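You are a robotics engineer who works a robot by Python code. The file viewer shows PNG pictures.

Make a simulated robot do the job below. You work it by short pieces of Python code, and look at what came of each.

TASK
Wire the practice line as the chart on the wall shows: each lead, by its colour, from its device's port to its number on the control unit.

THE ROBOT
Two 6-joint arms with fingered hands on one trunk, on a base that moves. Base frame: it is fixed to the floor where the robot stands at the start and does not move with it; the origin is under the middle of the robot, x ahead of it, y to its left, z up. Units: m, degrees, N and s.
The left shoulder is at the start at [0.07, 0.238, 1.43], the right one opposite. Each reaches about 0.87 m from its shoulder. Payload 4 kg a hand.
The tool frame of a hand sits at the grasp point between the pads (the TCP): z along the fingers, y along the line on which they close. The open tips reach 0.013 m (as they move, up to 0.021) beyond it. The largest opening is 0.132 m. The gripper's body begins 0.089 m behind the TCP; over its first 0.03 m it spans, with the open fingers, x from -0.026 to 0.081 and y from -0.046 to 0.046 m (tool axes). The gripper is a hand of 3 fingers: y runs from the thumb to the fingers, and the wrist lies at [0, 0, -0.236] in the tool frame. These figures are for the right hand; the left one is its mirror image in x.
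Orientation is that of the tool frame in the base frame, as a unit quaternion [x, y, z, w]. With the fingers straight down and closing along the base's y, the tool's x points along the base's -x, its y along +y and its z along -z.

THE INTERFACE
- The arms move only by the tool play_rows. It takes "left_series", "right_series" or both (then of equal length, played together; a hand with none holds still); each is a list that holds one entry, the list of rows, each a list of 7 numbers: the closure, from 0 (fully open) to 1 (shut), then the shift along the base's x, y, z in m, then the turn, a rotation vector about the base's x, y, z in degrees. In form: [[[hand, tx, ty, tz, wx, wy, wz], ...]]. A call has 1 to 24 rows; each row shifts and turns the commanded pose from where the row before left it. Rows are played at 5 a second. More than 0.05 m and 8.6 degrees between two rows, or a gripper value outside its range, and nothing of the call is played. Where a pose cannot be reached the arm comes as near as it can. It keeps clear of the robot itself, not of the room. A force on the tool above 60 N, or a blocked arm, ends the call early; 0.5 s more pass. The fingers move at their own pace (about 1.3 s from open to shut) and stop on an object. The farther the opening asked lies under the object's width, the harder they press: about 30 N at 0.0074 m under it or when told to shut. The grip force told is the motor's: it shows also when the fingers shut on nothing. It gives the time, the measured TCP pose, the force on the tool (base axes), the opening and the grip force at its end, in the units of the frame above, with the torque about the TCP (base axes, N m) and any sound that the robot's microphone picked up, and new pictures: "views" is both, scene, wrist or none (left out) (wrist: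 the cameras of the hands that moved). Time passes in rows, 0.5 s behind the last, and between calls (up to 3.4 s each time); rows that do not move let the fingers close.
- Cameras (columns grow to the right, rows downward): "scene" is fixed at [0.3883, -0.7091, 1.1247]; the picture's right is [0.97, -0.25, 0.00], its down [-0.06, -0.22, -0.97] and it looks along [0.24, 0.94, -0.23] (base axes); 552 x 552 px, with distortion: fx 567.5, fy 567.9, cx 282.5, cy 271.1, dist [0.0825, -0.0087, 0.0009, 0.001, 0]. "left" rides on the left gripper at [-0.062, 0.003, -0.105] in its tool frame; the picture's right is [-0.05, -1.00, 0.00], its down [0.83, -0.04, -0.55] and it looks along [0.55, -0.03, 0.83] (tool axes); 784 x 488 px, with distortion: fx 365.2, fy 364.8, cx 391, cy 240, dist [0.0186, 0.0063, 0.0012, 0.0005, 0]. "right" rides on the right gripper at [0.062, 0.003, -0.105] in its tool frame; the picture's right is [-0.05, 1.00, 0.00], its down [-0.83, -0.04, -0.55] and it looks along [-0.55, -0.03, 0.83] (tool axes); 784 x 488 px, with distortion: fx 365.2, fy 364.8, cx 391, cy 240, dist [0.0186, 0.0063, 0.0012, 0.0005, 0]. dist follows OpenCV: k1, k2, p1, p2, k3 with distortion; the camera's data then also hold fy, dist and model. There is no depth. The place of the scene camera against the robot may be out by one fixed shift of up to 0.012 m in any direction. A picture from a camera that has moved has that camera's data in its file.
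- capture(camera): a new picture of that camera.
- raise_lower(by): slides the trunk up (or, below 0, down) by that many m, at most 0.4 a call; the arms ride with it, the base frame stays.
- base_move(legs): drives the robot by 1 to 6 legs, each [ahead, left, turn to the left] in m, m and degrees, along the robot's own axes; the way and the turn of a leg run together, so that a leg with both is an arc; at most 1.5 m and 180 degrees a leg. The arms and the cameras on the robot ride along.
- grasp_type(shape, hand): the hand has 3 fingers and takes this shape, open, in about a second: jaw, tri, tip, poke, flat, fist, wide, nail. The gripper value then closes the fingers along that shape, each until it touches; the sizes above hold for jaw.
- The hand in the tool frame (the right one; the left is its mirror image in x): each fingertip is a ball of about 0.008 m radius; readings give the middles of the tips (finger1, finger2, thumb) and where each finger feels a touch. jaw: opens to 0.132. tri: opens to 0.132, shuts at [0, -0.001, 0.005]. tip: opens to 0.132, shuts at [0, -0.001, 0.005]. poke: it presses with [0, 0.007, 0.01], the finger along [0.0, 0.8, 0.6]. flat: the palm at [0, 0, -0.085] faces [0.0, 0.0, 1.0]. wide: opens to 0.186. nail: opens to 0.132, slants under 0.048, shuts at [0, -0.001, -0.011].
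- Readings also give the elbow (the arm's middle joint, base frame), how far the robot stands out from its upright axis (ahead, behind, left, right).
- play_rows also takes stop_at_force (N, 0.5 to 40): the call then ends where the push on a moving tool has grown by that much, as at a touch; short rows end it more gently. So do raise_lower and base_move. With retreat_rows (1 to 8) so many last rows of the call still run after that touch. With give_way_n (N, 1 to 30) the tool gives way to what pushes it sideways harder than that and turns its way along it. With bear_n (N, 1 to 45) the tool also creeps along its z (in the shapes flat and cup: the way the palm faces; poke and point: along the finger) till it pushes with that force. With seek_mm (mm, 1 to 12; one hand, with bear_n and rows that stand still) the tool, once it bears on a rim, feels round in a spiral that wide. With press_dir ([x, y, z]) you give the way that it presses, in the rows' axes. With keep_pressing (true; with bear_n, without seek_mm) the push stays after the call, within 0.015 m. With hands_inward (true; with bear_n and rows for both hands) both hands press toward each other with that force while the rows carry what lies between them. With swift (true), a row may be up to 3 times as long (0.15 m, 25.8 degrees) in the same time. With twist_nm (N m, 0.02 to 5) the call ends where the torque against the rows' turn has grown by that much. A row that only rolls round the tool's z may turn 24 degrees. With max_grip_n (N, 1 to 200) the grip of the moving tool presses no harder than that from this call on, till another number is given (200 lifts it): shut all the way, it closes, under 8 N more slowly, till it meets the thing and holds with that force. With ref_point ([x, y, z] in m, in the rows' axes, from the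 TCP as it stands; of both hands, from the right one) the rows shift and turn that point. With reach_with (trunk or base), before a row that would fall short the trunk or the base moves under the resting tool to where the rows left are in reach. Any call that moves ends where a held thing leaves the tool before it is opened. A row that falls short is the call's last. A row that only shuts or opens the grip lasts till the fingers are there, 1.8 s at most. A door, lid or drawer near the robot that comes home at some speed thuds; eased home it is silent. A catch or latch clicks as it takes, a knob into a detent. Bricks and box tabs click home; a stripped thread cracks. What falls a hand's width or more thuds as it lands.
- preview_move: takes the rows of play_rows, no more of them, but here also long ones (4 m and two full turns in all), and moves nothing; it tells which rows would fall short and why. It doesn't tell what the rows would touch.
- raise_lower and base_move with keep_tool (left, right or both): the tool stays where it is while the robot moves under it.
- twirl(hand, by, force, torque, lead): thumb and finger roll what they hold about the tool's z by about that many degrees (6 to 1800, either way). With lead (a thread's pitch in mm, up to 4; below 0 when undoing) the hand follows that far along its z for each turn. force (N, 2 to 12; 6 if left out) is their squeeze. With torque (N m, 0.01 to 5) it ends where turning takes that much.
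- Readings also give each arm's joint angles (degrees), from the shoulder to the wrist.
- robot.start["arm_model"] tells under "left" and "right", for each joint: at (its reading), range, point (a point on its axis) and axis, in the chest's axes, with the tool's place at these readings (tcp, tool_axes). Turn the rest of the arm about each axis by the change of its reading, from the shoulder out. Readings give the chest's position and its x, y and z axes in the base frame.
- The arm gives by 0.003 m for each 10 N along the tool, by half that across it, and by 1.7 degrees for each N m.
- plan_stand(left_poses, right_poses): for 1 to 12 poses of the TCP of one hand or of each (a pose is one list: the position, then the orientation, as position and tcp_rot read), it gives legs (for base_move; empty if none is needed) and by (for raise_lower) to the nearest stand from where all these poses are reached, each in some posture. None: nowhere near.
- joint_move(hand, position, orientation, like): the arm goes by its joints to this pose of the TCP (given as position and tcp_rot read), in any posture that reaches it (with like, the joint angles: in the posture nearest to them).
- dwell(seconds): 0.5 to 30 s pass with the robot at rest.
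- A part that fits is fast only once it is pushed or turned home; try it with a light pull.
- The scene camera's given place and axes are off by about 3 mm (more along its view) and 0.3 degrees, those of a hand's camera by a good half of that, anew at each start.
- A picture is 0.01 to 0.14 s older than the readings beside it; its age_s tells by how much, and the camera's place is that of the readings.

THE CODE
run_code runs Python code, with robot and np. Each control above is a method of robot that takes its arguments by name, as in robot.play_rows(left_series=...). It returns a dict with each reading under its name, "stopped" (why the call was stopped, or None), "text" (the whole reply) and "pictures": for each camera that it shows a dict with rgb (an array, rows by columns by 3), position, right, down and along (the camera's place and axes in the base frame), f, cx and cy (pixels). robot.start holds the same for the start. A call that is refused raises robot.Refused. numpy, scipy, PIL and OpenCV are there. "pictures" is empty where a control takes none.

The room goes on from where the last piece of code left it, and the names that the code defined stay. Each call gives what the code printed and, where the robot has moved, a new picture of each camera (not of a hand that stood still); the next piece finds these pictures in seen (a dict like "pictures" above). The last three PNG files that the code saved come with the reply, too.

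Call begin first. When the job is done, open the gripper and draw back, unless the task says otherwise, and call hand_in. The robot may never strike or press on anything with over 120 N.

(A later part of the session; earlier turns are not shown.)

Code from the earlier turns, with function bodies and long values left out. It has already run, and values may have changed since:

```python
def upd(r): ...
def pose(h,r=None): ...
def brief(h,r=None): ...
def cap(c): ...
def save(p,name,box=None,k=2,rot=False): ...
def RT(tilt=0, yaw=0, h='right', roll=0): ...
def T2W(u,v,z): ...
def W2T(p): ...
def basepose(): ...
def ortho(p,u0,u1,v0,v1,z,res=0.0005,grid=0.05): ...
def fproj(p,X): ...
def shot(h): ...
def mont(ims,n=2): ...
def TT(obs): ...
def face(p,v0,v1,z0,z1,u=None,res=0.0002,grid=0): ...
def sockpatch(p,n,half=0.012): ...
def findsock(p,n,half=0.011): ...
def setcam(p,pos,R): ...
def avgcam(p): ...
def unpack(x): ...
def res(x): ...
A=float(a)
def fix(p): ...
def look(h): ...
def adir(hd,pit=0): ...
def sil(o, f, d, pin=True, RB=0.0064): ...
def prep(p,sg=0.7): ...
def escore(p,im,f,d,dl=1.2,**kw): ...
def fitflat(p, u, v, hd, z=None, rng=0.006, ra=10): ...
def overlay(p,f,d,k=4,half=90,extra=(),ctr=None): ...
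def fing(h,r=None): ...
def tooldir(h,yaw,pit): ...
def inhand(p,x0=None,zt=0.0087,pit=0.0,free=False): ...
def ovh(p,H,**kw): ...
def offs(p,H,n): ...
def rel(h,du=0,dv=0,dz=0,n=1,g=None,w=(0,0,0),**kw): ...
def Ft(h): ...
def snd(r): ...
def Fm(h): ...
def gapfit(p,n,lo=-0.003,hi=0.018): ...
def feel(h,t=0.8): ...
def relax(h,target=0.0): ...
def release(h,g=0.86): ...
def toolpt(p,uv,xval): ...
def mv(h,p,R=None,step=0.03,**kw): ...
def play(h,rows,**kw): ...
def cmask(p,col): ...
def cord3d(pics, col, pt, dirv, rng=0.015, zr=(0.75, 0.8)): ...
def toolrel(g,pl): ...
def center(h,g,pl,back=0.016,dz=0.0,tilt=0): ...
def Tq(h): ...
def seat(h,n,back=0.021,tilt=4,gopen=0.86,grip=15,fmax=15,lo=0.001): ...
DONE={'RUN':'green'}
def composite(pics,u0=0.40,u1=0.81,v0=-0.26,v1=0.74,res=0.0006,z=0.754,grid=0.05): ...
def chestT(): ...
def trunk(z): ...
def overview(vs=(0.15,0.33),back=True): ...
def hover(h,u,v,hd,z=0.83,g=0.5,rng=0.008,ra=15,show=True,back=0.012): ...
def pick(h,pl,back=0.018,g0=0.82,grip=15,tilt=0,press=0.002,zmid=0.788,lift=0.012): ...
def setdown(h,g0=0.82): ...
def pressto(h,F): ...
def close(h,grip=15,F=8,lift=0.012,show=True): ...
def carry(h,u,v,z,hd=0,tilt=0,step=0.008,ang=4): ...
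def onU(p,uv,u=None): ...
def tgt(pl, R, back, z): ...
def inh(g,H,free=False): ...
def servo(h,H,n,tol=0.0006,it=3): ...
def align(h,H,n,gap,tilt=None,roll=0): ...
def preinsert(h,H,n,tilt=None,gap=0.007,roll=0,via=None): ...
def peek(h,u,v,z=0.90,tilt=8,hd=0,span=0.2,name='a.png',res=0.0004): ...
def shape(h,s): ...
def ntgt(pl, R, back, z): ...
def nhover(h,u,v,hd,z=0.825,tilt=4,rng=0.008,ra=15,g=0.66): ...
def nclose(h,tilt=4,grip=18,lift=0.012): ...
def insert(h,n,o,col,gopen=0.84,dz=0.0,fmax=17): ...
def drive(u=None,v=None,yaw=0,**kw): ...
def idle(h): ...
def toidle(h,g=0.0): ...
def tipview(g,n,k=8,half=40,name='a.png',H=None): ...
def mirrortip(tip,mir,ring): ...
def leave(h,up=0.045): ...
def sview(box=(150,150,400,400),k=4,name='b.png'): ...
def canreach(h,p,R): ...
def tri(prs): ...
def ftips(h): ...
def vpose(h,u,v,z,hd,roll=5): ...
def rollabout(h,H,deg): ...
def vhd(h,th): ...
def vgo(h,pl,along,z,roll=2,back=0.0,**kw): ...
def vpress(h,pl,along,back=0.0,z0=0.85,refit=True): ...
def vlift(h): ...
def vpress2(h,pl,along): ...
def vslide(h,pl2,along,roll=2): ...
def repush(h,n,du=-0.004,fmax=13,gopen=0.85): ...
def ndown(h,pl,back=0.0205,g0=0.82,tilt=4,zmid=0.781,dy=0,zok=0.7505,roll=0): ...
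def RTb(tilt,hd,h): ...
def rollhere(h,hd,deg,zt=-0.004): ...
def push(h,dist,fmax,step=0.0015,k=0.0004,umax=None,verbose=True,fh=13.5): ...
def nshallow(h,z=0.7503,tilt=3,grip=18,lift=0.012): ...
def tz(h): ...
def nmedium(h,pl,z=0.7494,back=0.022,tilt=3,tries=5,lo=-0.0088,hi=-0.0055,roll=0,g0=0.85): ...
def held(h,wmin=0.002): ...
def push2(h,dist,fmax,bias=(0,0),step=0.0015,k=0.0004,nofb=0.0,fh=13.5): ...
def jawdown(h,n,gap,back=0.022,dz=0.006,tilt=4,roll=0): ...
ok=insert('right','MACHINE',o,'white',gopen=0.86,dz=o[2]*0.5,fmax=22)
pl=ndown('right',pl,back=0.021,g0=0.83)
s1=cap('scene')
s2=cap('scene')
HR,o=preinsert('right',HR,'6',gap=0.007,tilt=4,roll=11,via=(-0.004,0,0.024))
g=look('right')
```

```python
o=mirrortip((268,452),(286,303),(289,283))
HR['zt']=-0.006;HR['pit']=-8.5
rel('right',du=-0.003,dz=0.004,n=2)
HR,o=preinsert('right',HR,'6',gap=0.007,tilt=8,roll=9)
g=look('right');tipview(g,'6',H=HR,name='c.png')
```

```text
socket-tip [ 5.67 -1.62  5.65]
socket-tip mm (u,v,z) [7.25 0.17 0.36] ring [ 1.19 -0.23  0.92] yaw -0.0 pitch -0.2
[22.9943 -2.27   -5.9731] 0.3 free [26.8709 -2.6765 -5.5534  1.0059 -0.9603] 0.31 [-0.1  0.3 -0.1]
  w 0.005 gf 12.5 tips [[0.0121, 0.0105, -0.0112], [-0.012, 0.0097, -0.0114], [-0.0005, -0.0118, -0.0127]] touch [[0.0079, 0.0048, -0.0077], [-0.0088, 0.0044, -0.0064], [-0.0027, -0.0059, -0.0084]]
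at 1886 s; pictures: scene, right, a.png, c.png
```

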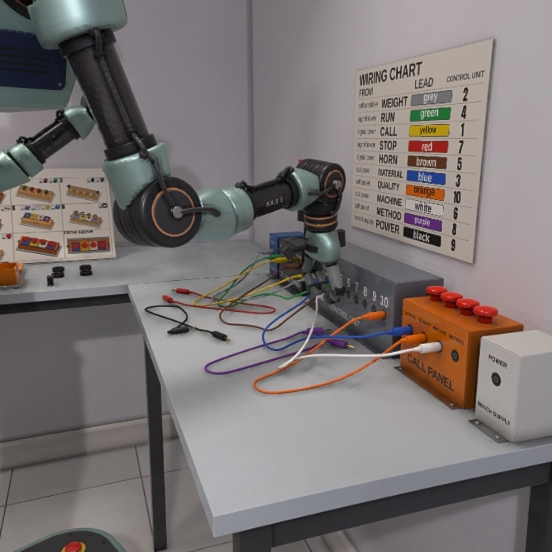

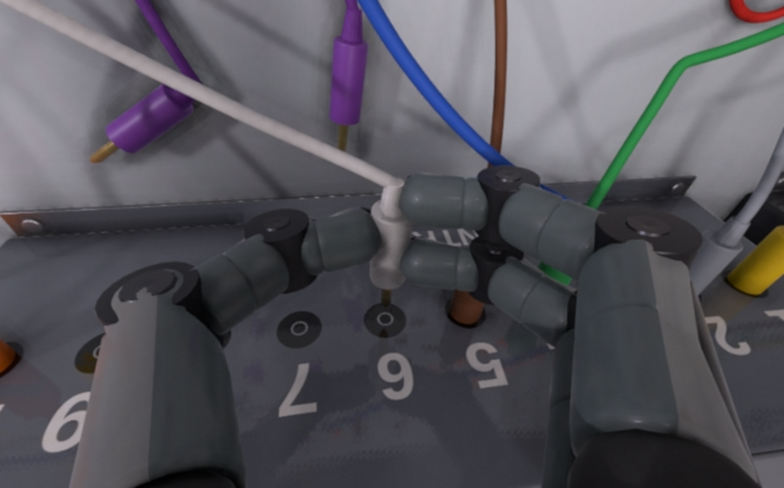

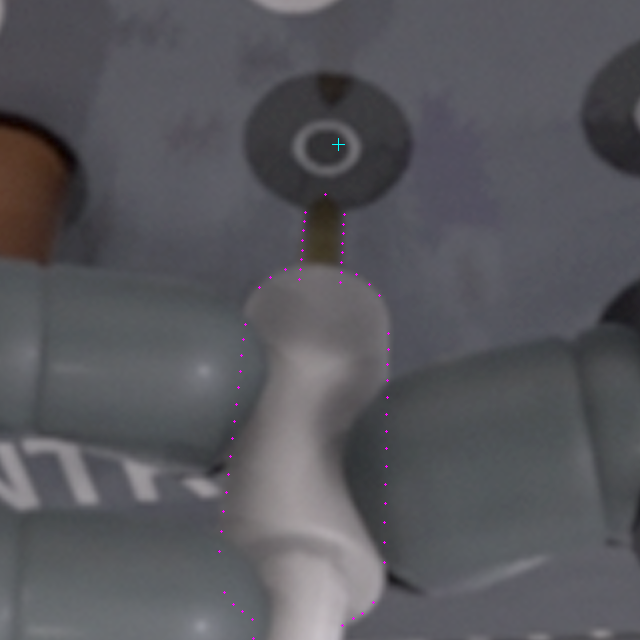

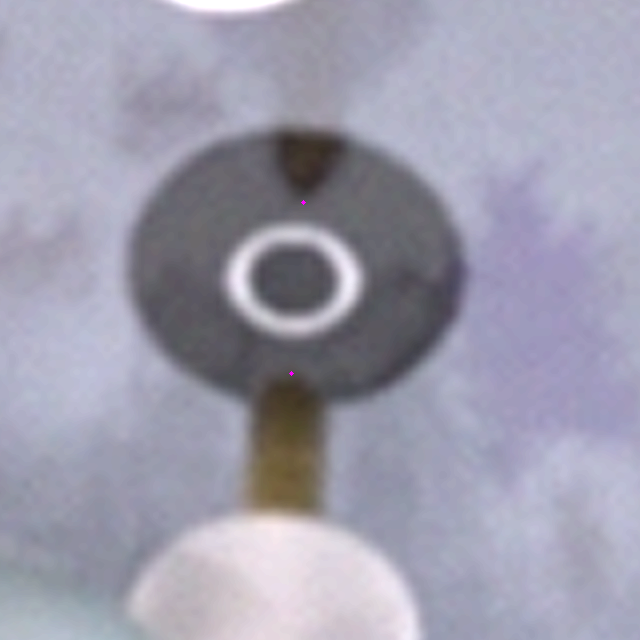

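```python
o=mirrortip((290,373),(305,195),(294,279))
ok=insert('right','6',o,'white',gopen=0.86,dz=o[2]*0.5,fmax=22);print(ok,DONE)
```

```text
socket-tip [7.57 0.17 0.15]
   754.0:0,0,0 755.6:-0,-0,-0 757.4:-0,0,-0 757.6:-0,0,0 759.7:-0,-0,0 760.0:-1,0,-0 T [-0.   -0.02  0.05]
HEARD snap
   761.8:-2,1,-0 763.0:-4,0,0 765.7:-3,-0,0 766.4:-3,0,-1 767.3:-3,0,-0 768.4:-5,-0,1 768.9:-7,-0,1 768.1:-8,0,-0 769.9:-10,-0,0 770.5:-12,-0,0 774.1:-9,0,0 SNAP 774.6:-10,0,0 774.7:-12,0,0 775.7:-16,-1,1 T [ 0.05 -0.14 -0.02]
final gap [0.0892 0.2208 0.6705] 0.43
True {'RUN': 'green', '4': 'green', '2': 'grey', 'WEIGHT': 'grey', 'CALL': 'yellow', '1': 'yellow', '10': 'orange', 'HORN': 'brown', '5': 'brown', 'QUALITY': 'orange', 'MATERIAL': 'blue', '3': 'blue', 'MACHINE': 'white', '6': 'white'}
at 1908 s; pictures: scene, right, a.png
```

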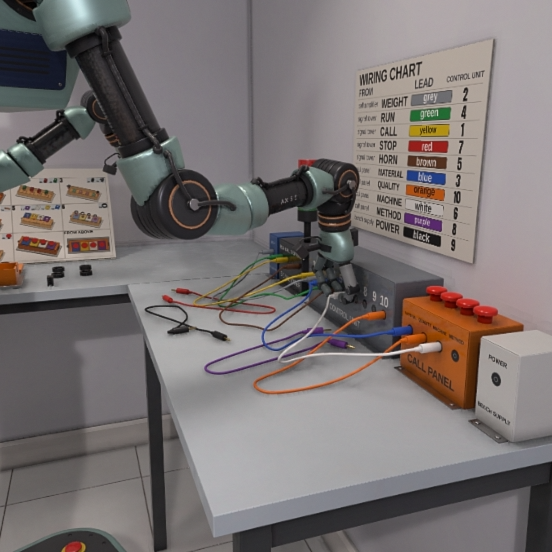

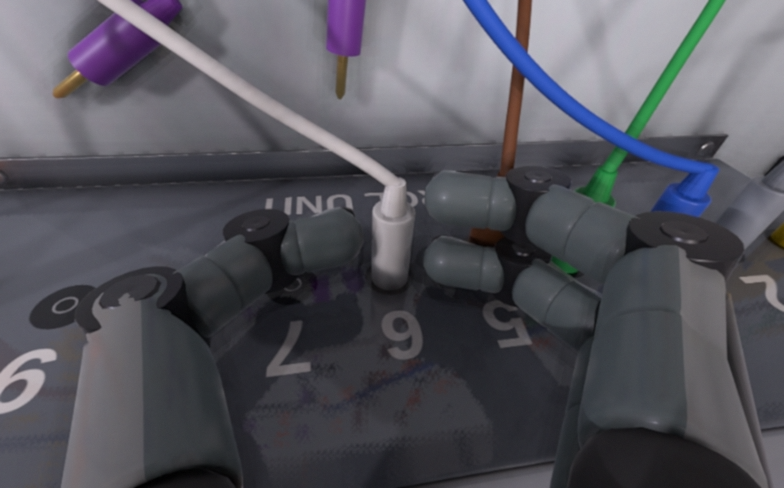

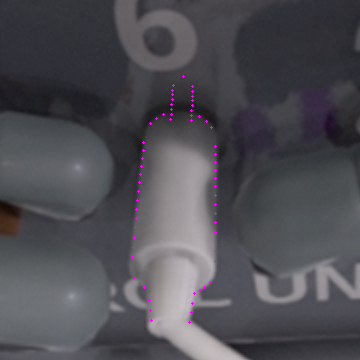

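```python
leave('right');rel('right',du=-0.05,dz=0.05,n=3);toidle('right');drive(u=0.12,v=0.25,yaw=0)
OV=overview((0.14,0.34));save(composite(OV),'b.png',k=1);sview((130,230,480,430),k=4,name='a.png')
```

```text
base [0.1232 0.2528] 0.1 None
base [0.0783 0.1383] 0.2 None
base [0.0811 0.3401] -0.0 None
at 1929 s; pictures: scene, right, left, b.png, a.png
```

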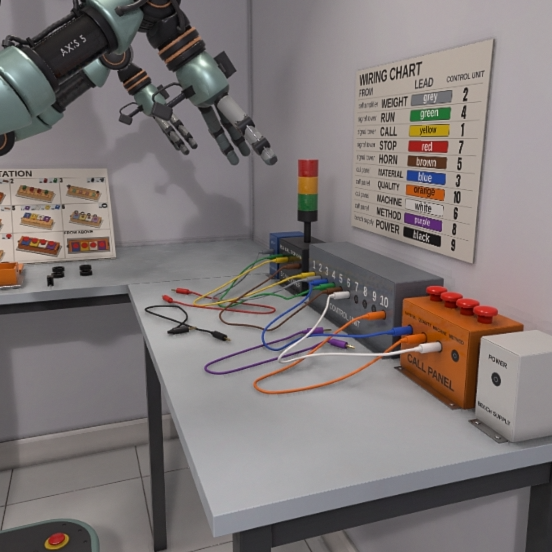

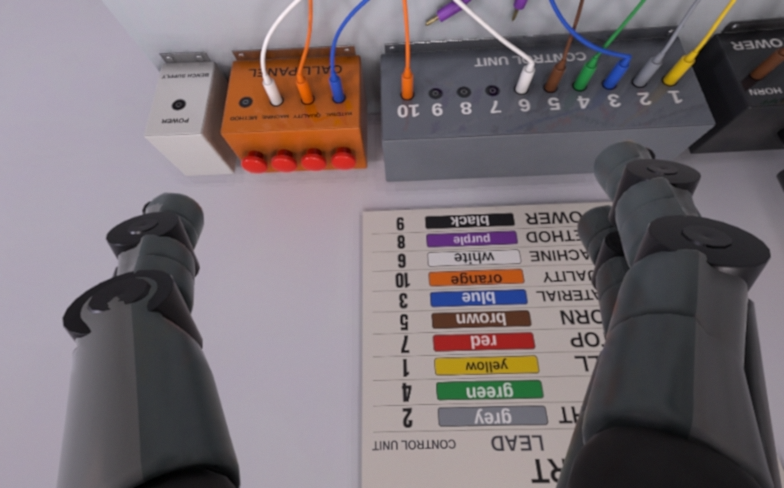

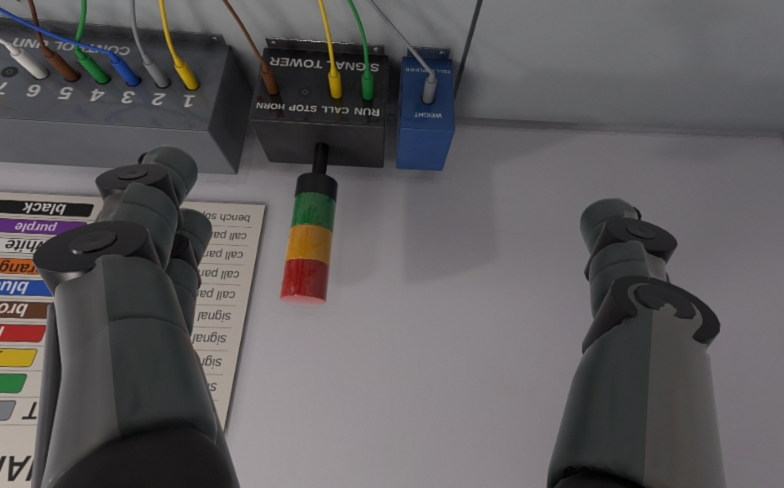

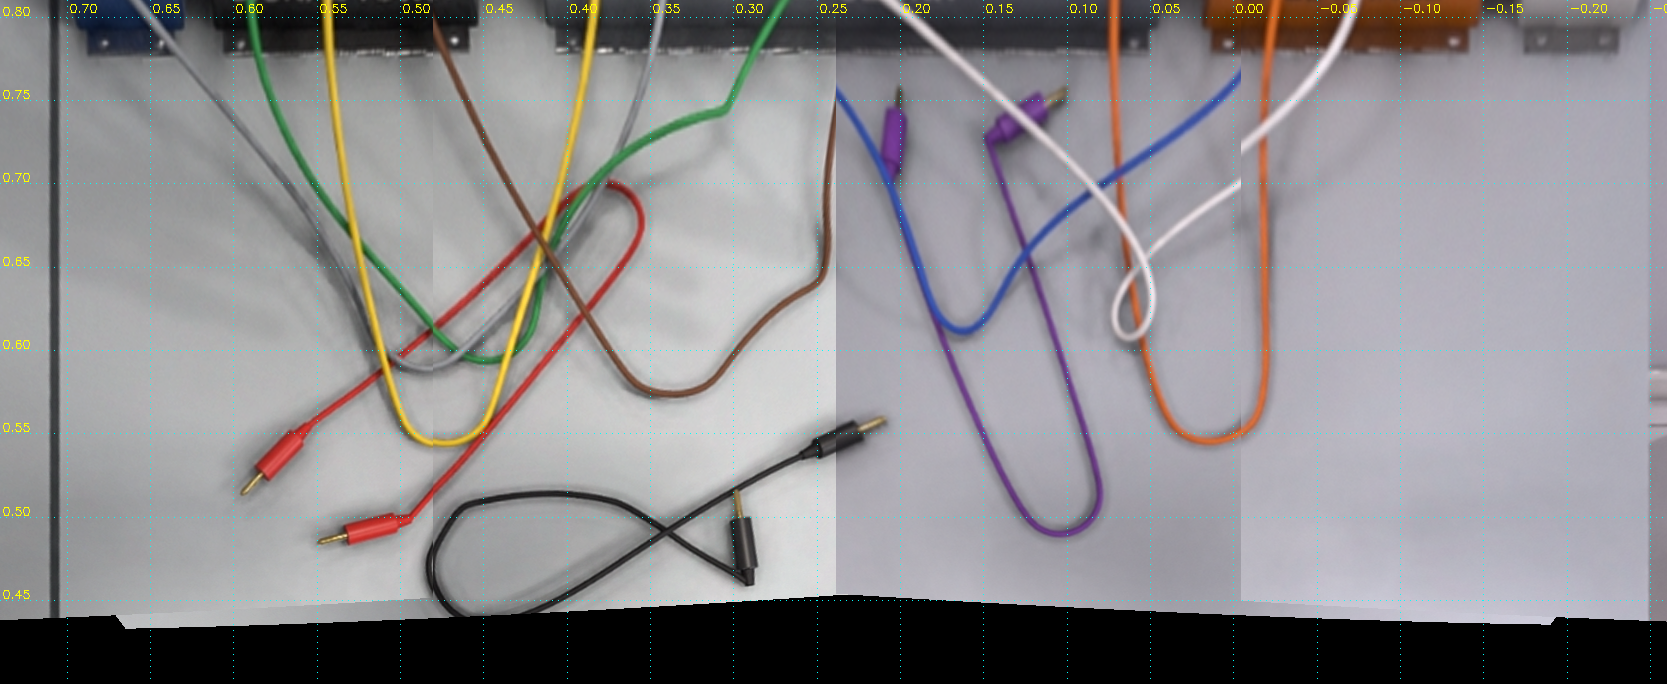

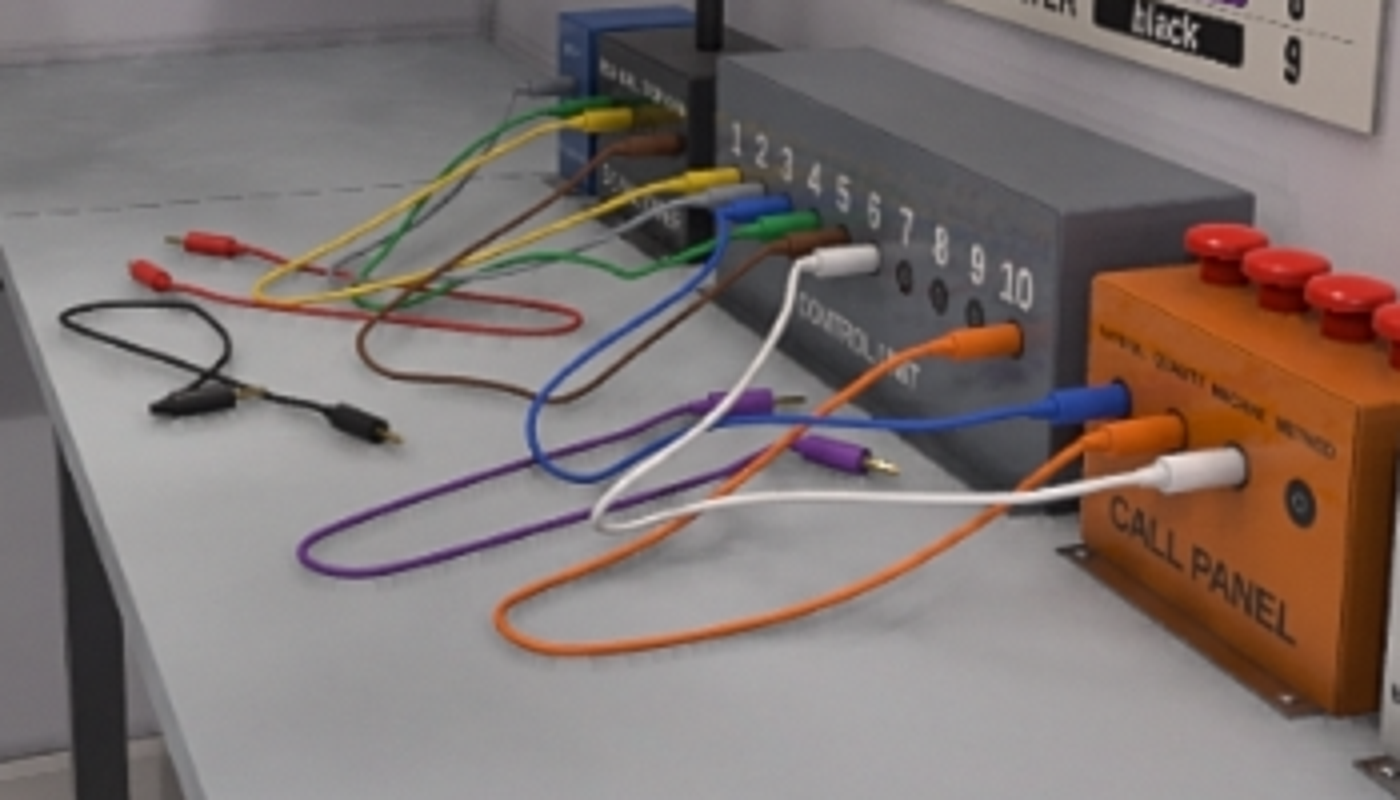

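```python
drive(u=0.14,v=0.39);trunk(1.34)
shape('right','jaw');play('right',[[0.0,0,0,0,0,0,0]]*2)
vgo('right',(0.742,0.118,0),0,0.87,roll=-6)
r=vgo('right',(0.742,0.118,0),0,0.783,roll=2,step=0.008,stop_at_force=2);upd(robot.dwell(seconds=0.5));g0_=look('right');print(Fm('right'))
vgo('right',(0.68,0.15,0),0,0.775,roll=3,step=0.006,stop_at_force=2.5);upd(robot.dwell(seconds=0.5));g1=look('right');print(Fm('right'))
save(np.vstack([g0_['rgb'][::-1,::-1],g1['rgb'][::-1,::-1]]),'a.png',k=1.2)
```

```text
base [0.1388 0.3899] -0.1 None
[-0.2 -0.1 -0. ]
[ 0.2  0.1 -0.3]
at 1945 s; pictures: scene, right, left, a.png
```

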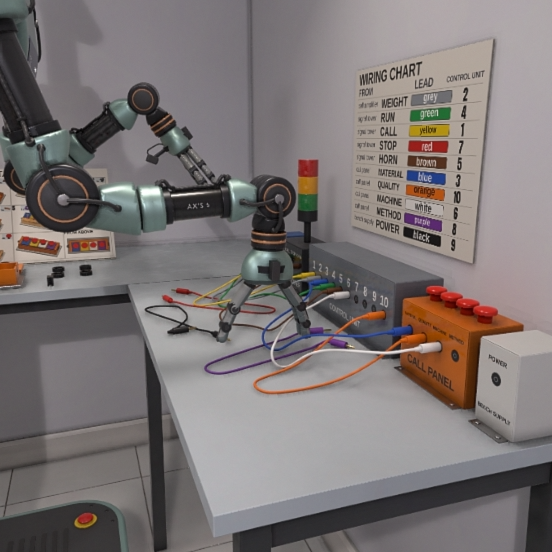

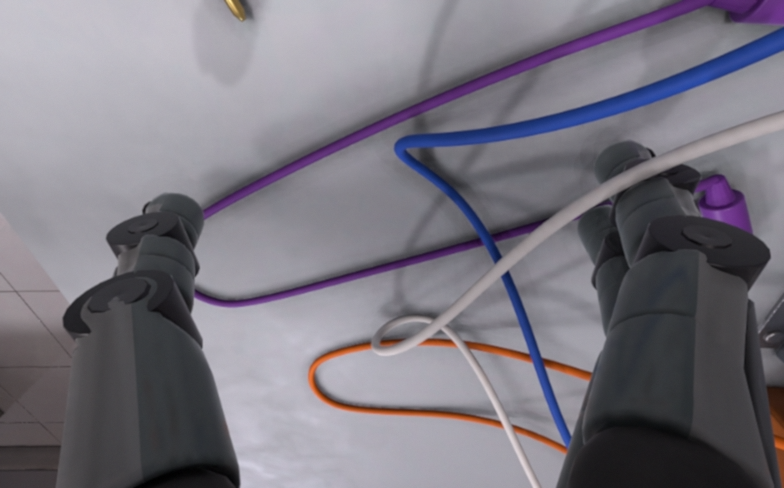

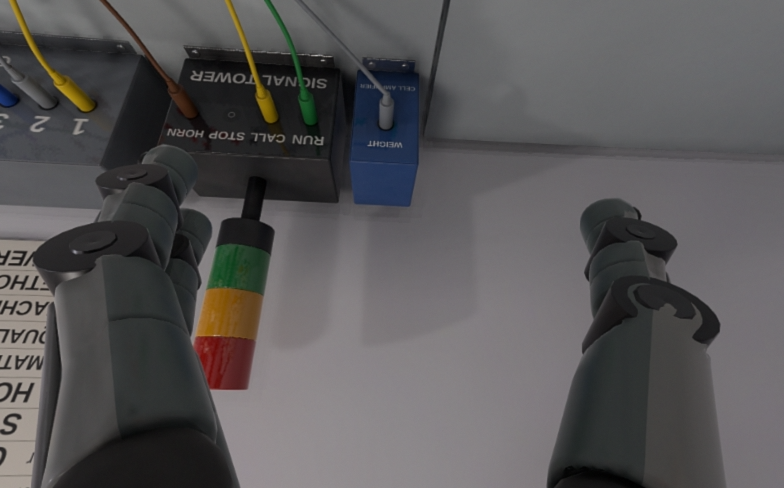

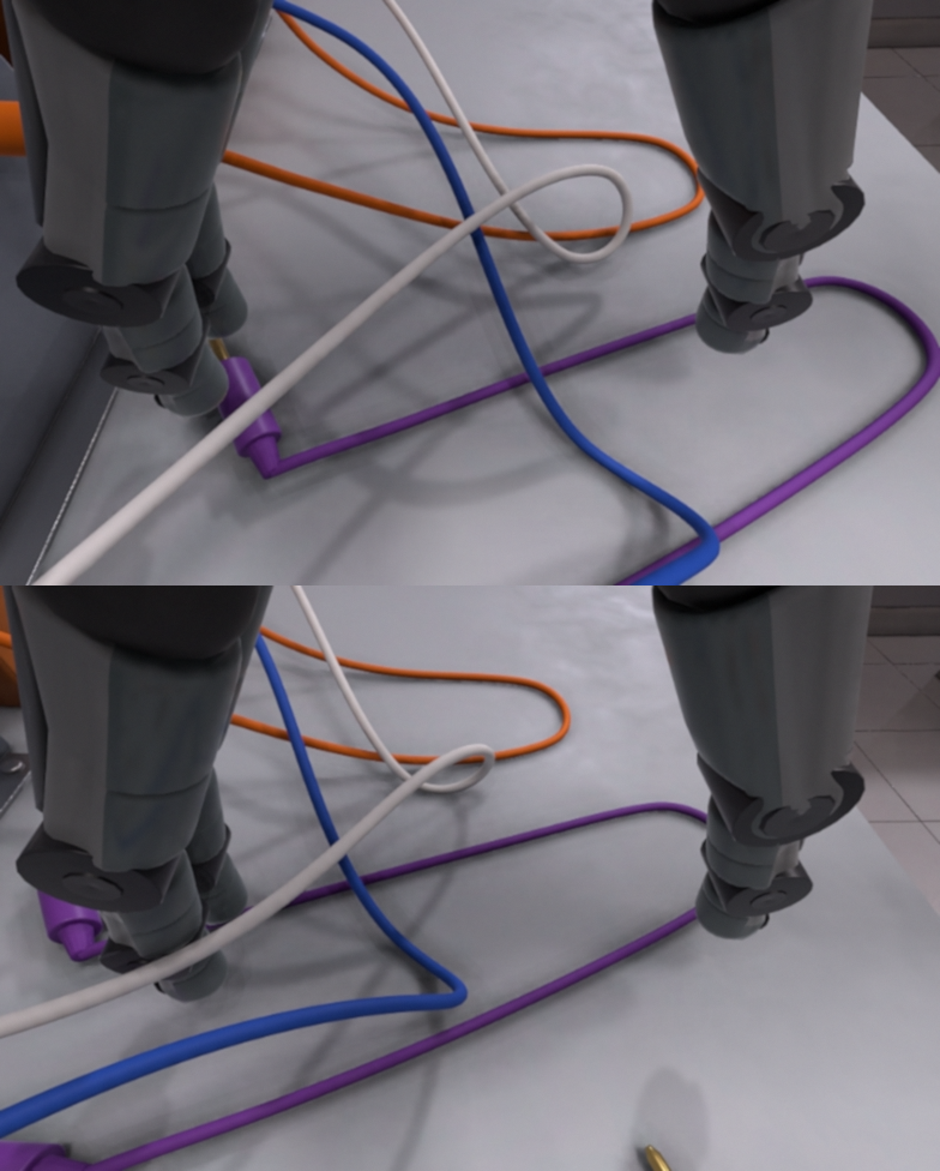

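```python
vgo('right',(0.645,0.185,0),0,0.772,roll=3,step=0.006,stop_at_force=2.5);upd(robot.dwell(seconds=2.0));print(Fm('right'));g1=look('right')
rel('right',du=0.012,dv=-0.012,dz=0.01,n=4);rel('right',dz=0.07,n=7)
mv('right',T2W(0.68,0.13,0.89),RT(4,A-20,'right'),g=0.3);upd(robot.dwell(seconds=1.0));g=look('right')
save(np.vstack([g1['rgb'][::-1,::-1],g['rgb'][::-1,::-1]]),'a.png',k=1.2)
```

```text
[ 0.5 -0.3  0.1]
at 1956 s; pictures: scene, right, a.png
```

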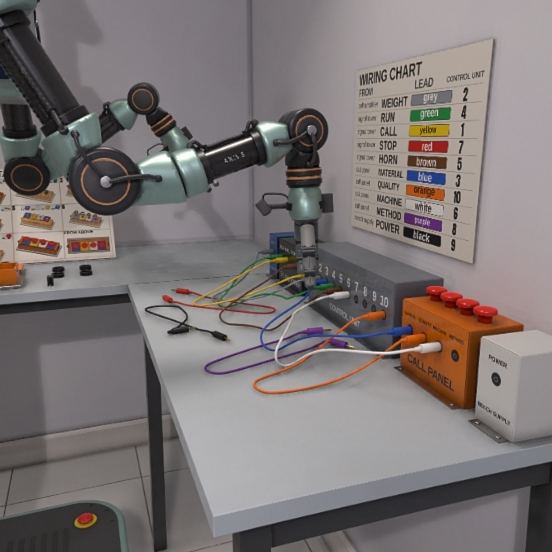

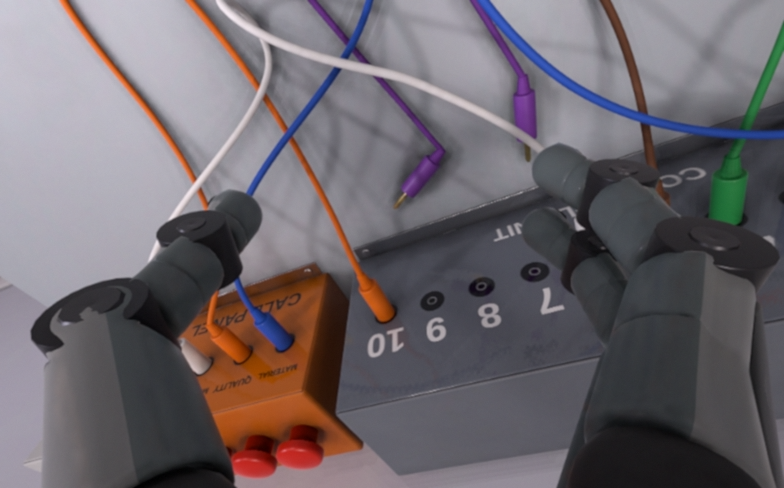

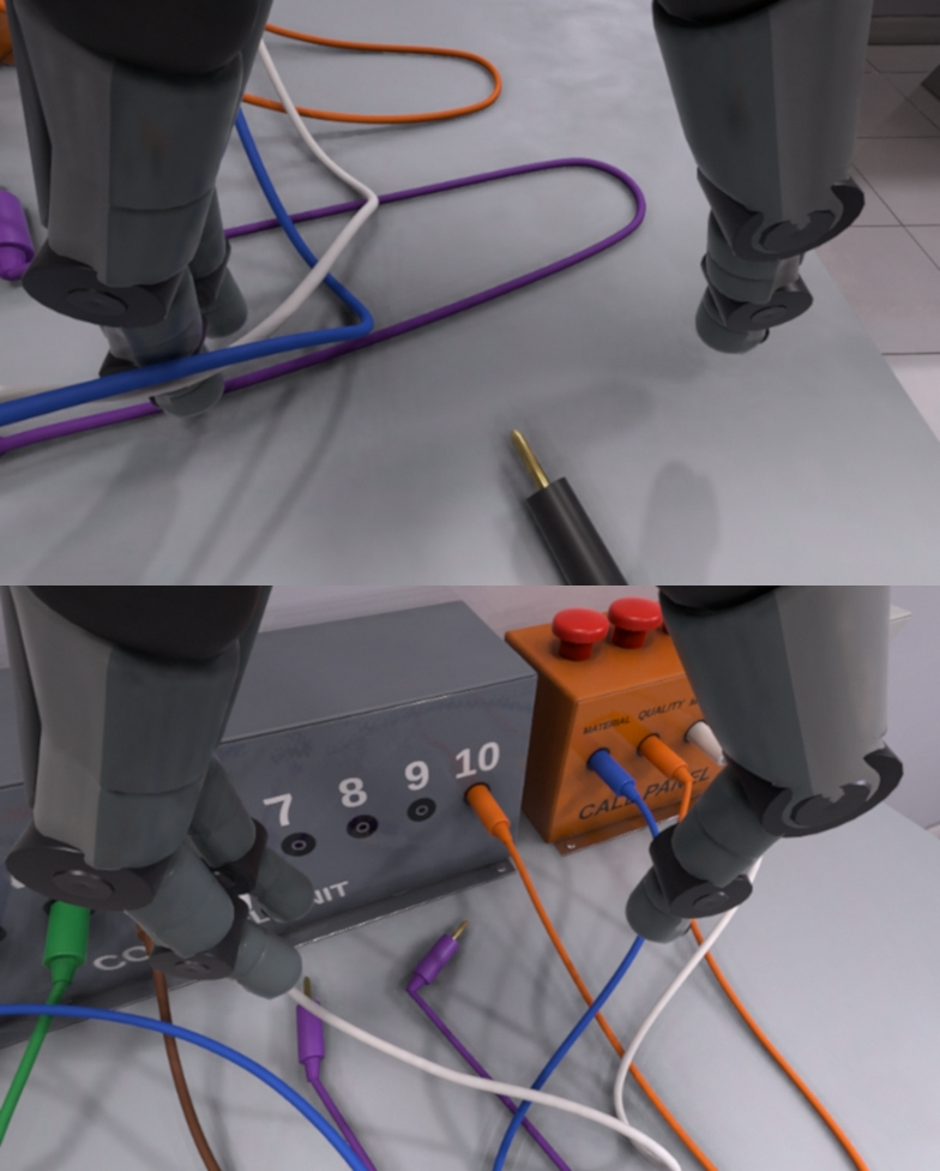

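```python
P1=fitflat(g,0.737,0.126,-58);print(np.round(P1,4))
shape('right','nail');mv('right',T2W(0.715,0.135,0.88),RT(5,A-55,'right'),g=0.8)
g,pl=nhover('right',*P1[:3],z=0.85,rng=0.004,ra=6,g=0.8,tilt=5)
pl=ndown('right',pl,back=0.021,g0=0.83,tilt=5,roll=2.5,dy=3)
HR=nclose('right',tilt=5);print(tz('right'));g=look('right');save(g,'b.png',k=1.0,rot=True)
```

```text
[  0.7382   0.1269 -57.4311   0.4226]
plug [  0.7383   0.1269 -57.6291   0.4153]
mid front 18.7 lat@tcp -2.1 z 18.4 yaw -3.0 0.4
touch stop stopped in row 13 
down z 0.7480 front 21.0 lat@tcp -0.4 z -6.3 yaw -2.8 [ 0.6 -0.3  1.2] [-0.03 -0.01  0.  ] 0.39
press 4.5 [-0.   0.2  1.8] zt -0.0085 gf 13.2
  w 0.007 gf 12.6 tips [[0.0121, 0.0113, -0.0109], [-0.0124, 0.0098, -0.0116], [0.0, -0.014, -0.0133]] touch [[0.0069, 0.0061, -0.0095], [-0.0113, 0.0038, -0.0102], [-0.0003, -0.0081, -0.0101]]
inhand [20.9386 -2.0447 -5.3254] 0.36 free [33.7454 -2.9066 -5.8035  5.6623 -1.6284] 0.37
-0.009933333333333334
at 1975 s; pictures: scene, right, a.png, b.png
```

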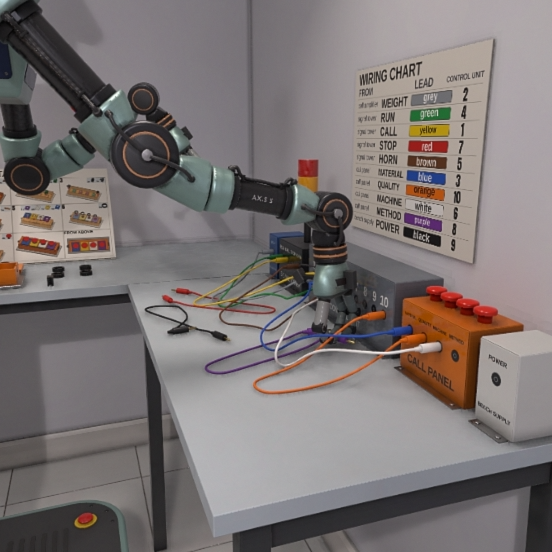

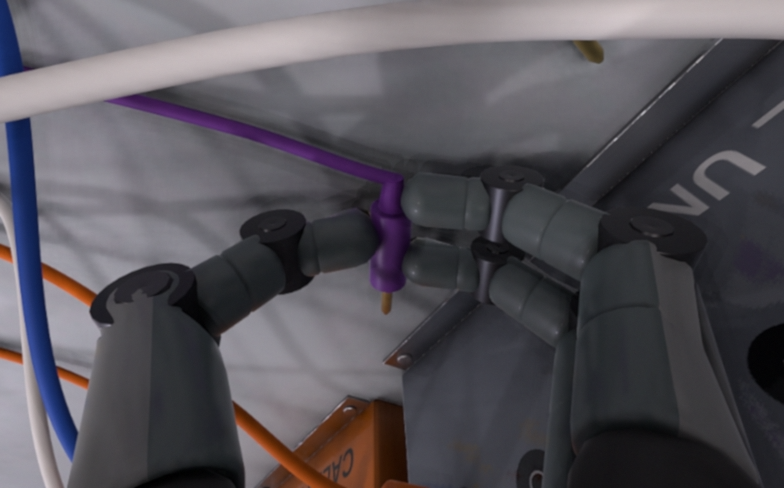

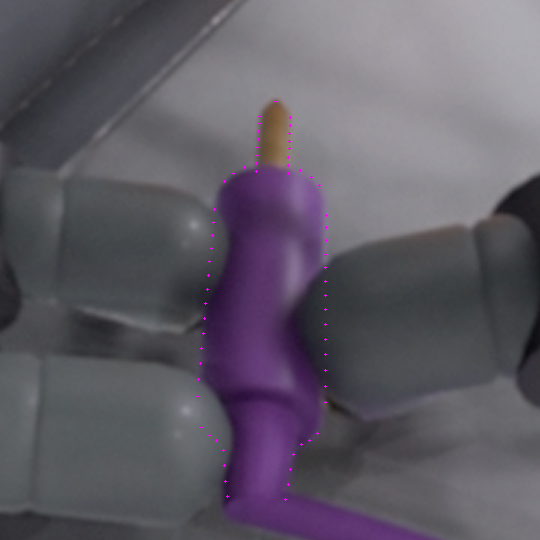

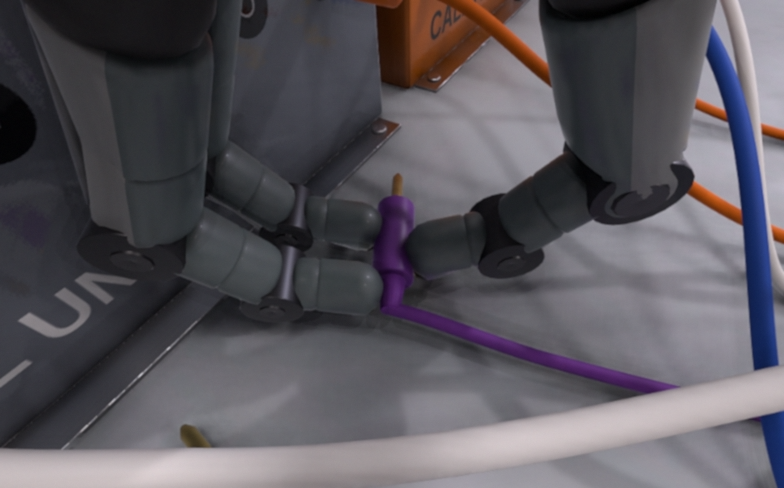

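```python
print(HR)
brief('right'); brief('left'); print(basepose(), chestT())
```

```text
{'f': array([-0.0209, -0.002 , -0.0072]), 'd': array([-0.9919, -0.0925,  0.0872]), 'x': array([20.9386, -2.0447, -5.3254]), 'sc': np.float64(0.36031980860901436), 'zt': -0.009, 'pit': -5}
right t 1974.9 p [0.7197 0.2019 0.7572] rpy [177.8   4.9 130.7] F [0.8, 0.1, -0.4] w 0.007 gf 12.6 J [33.7, 0.9, 0.0, 43.9, -2.0, -72.8, -35.0] stop None
left t 1974.9 p [0.5496 0.7258 1.0062] rpy [179.9 -34.7   5.7] F [-0.6, 0.0, -0.5] w 0.1318 gf 0.0 J [-4.5, 19.7, 0.0, 133.5, 15.1, -92.3, -76.5] stop None
(array([0.1384, 0.3897]), 5.5) [0.144  0.3887 1.3401]
at 1975 s; pictures: none, as the robot has not moved
```

```python
sview(box=(0,100,552,450),k=2)
save(look('right'),'a.png',k=1.3,rot=True)
```

```text
at 1975 s; pictures: b.png, a.png
```

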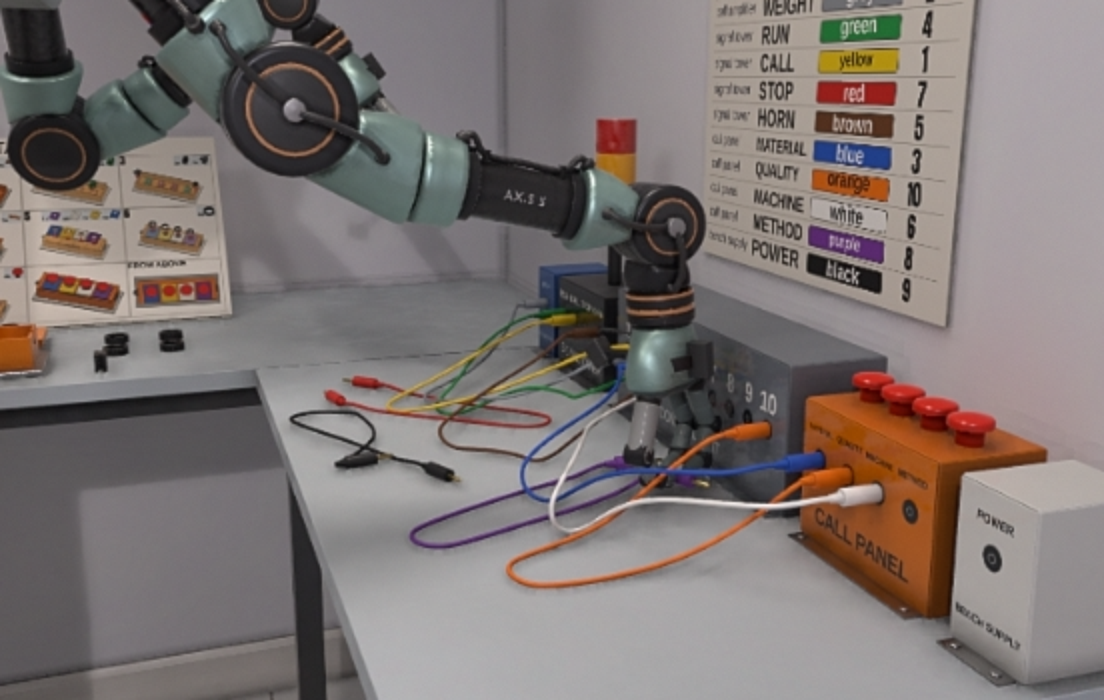

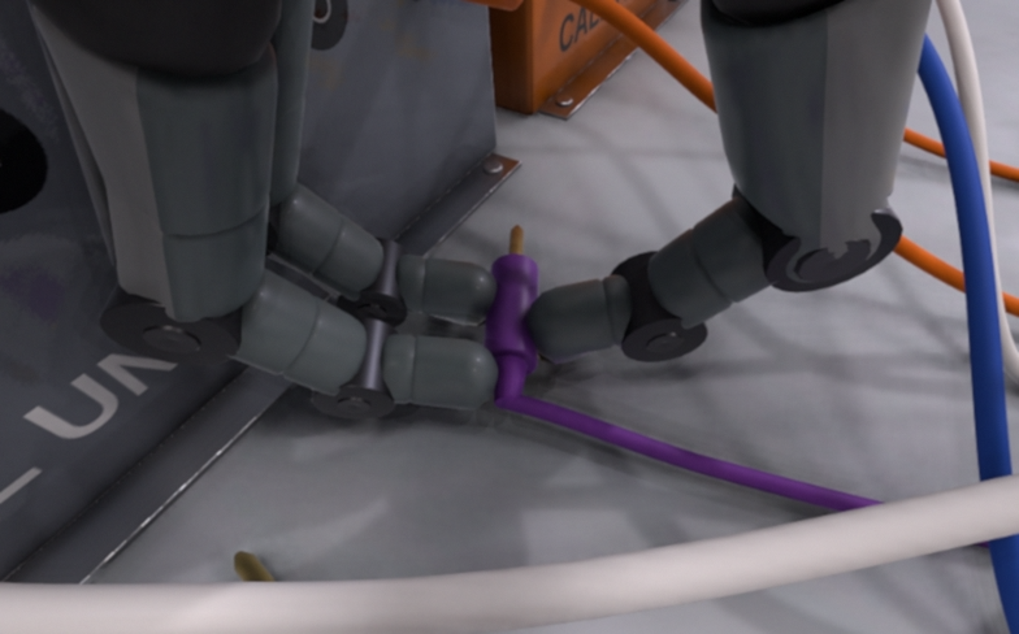

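```python
h='right'
r=rel(h,du=-0.008,dv=0.0,dz=0.05,n=8,stop_at_force=3);held(h);print(Ft(h))
r=rel(h,du=-0.012,dv=0.0,dz=0.08,n=10,stop_at_force=3);held(h);print(Ft(h))
print(W2T(pose(h)[0]));fing(h)
sview(box=(150,200,500,450),k=3)
```

```text
[ 0.3  0.5 -0.2]
[ 1.   0.  -0.1]
[0.7161 0.1306 0.8869]
  w 0.007 gf 12.5 tips [[0.0121, 0.0113, -0.0109], [-0.0124, 0.0098, -0.0116], [0.0, -0.014, -0.0133]] touch [[0.0081, 0.006, -0.01], [-0.0111, 0.0035, -0.0103], [-0.0003, -0.0076, -0.0095]]
at 1982 s; pictures: scene, right, b.png
```

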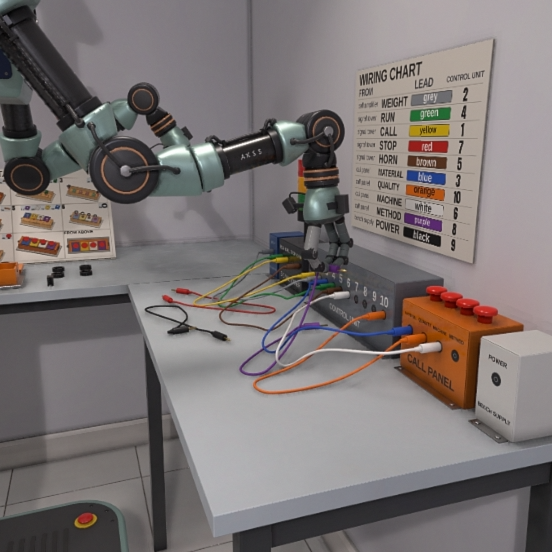

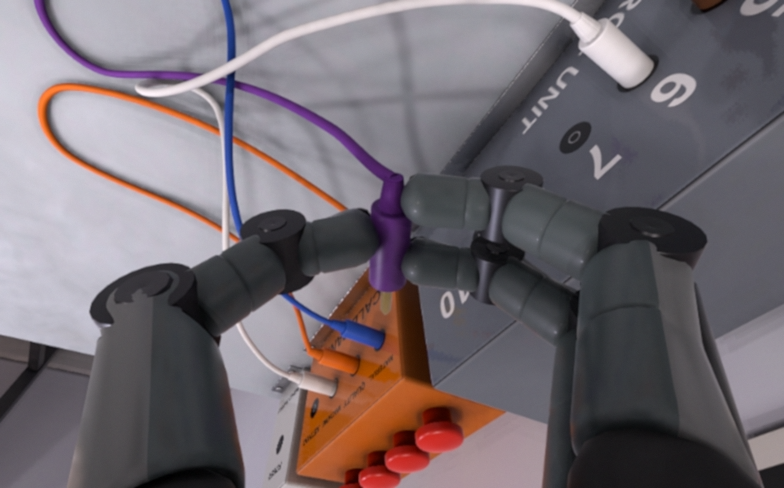

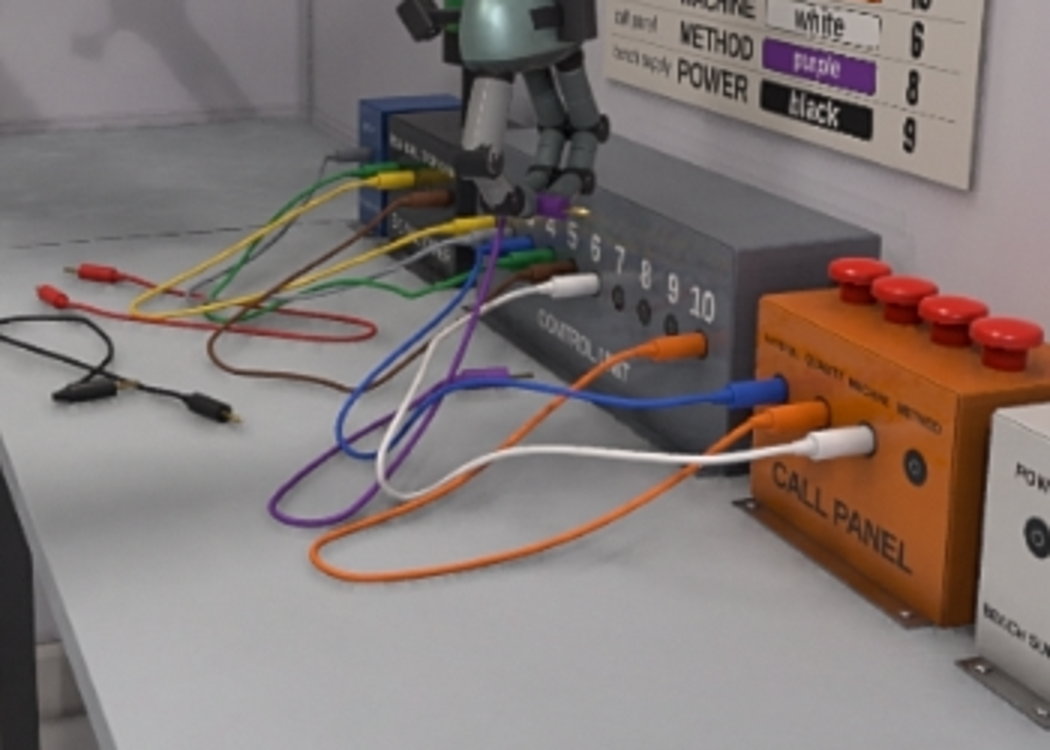

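```python
r=mv(h,T2W(0.70,0.125,0.98),RT(12,A-25,h),step=0.008,ang=3,stop_at_force=3);held(h);print(Ft(h))
r=upd(robot.raise_lower(by=0.14,stop_at_force=3));print(r['stopped'],Ft(h),W2T(pose(h)[0]),chestT());held(h)
sview(box=(150,50,500,450),k=2.5)
```

```text
[-0.2 -1.2  0. ]
None [-0.2 -0.7 -1. ] [0.7001 0.1262 1.1205] [0.1428 0.39   1.4775]
at 1996 s; pictures: scene, right, left, b.png
```

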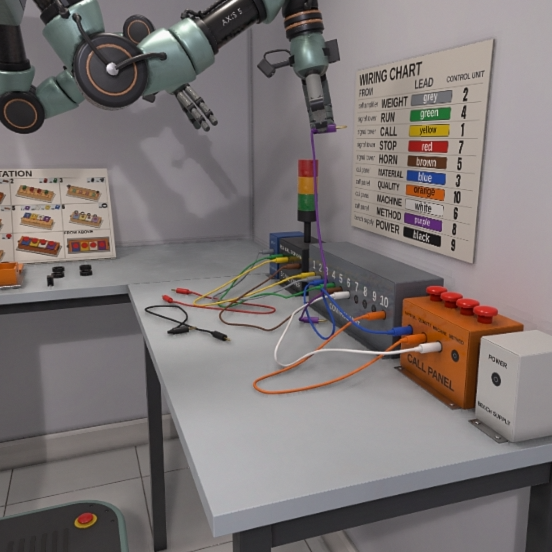

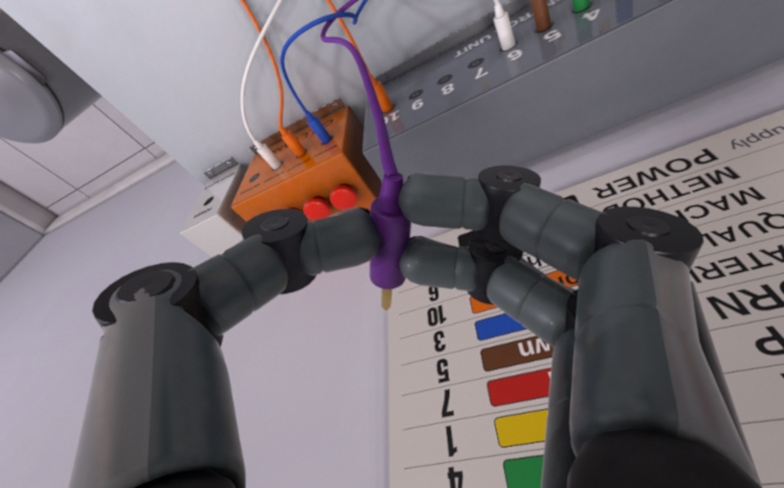

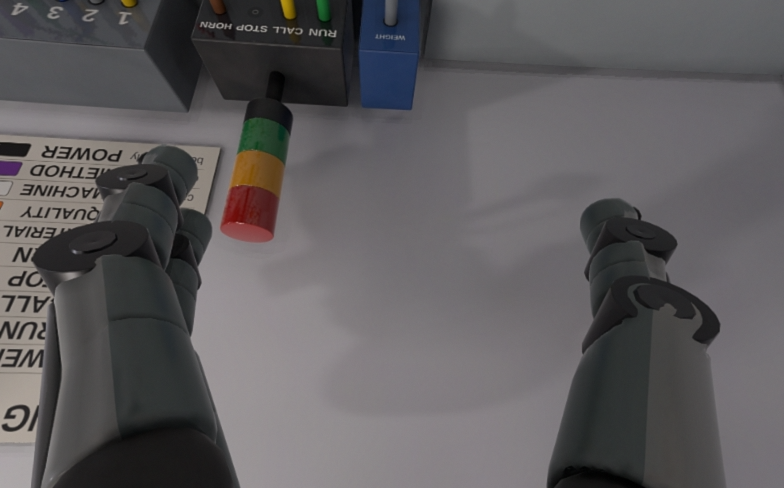

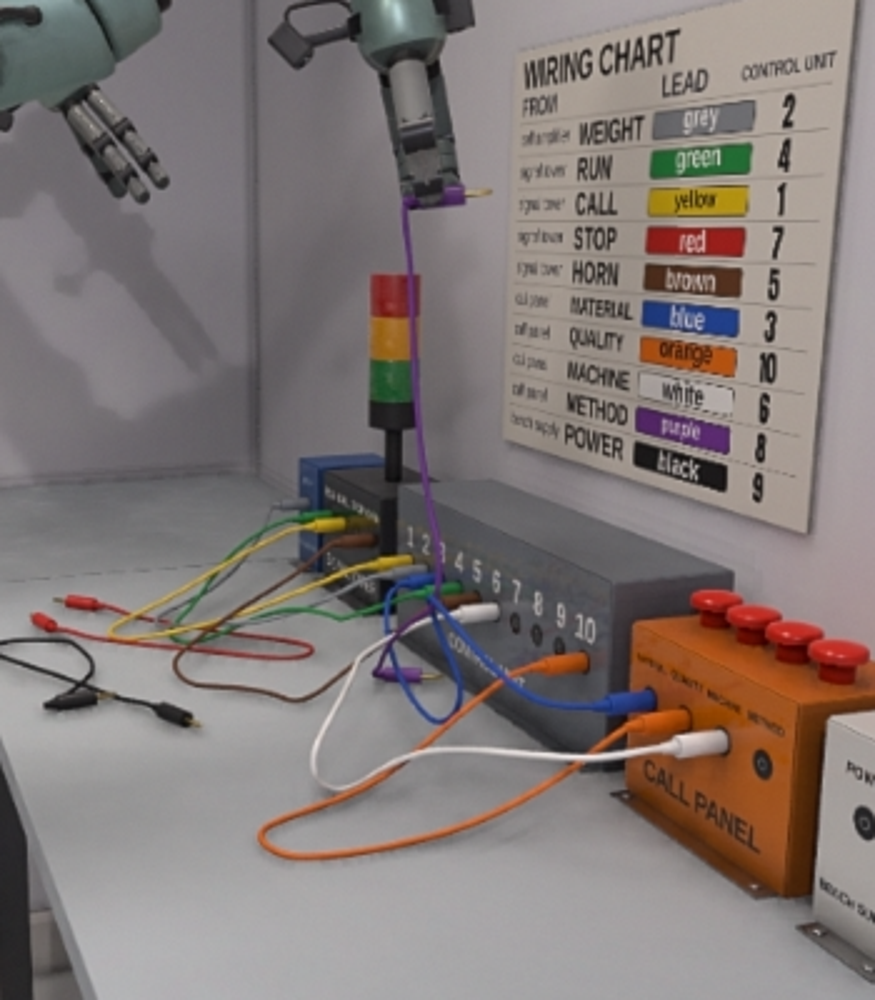

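```python
sview(box=(270,250,420,380),k=7)
save(look('right'),'a.png',box=(230,0,450,160),k=4,rot=True)
```

```text
at 1996 s; pictures: b.png, a.png
```

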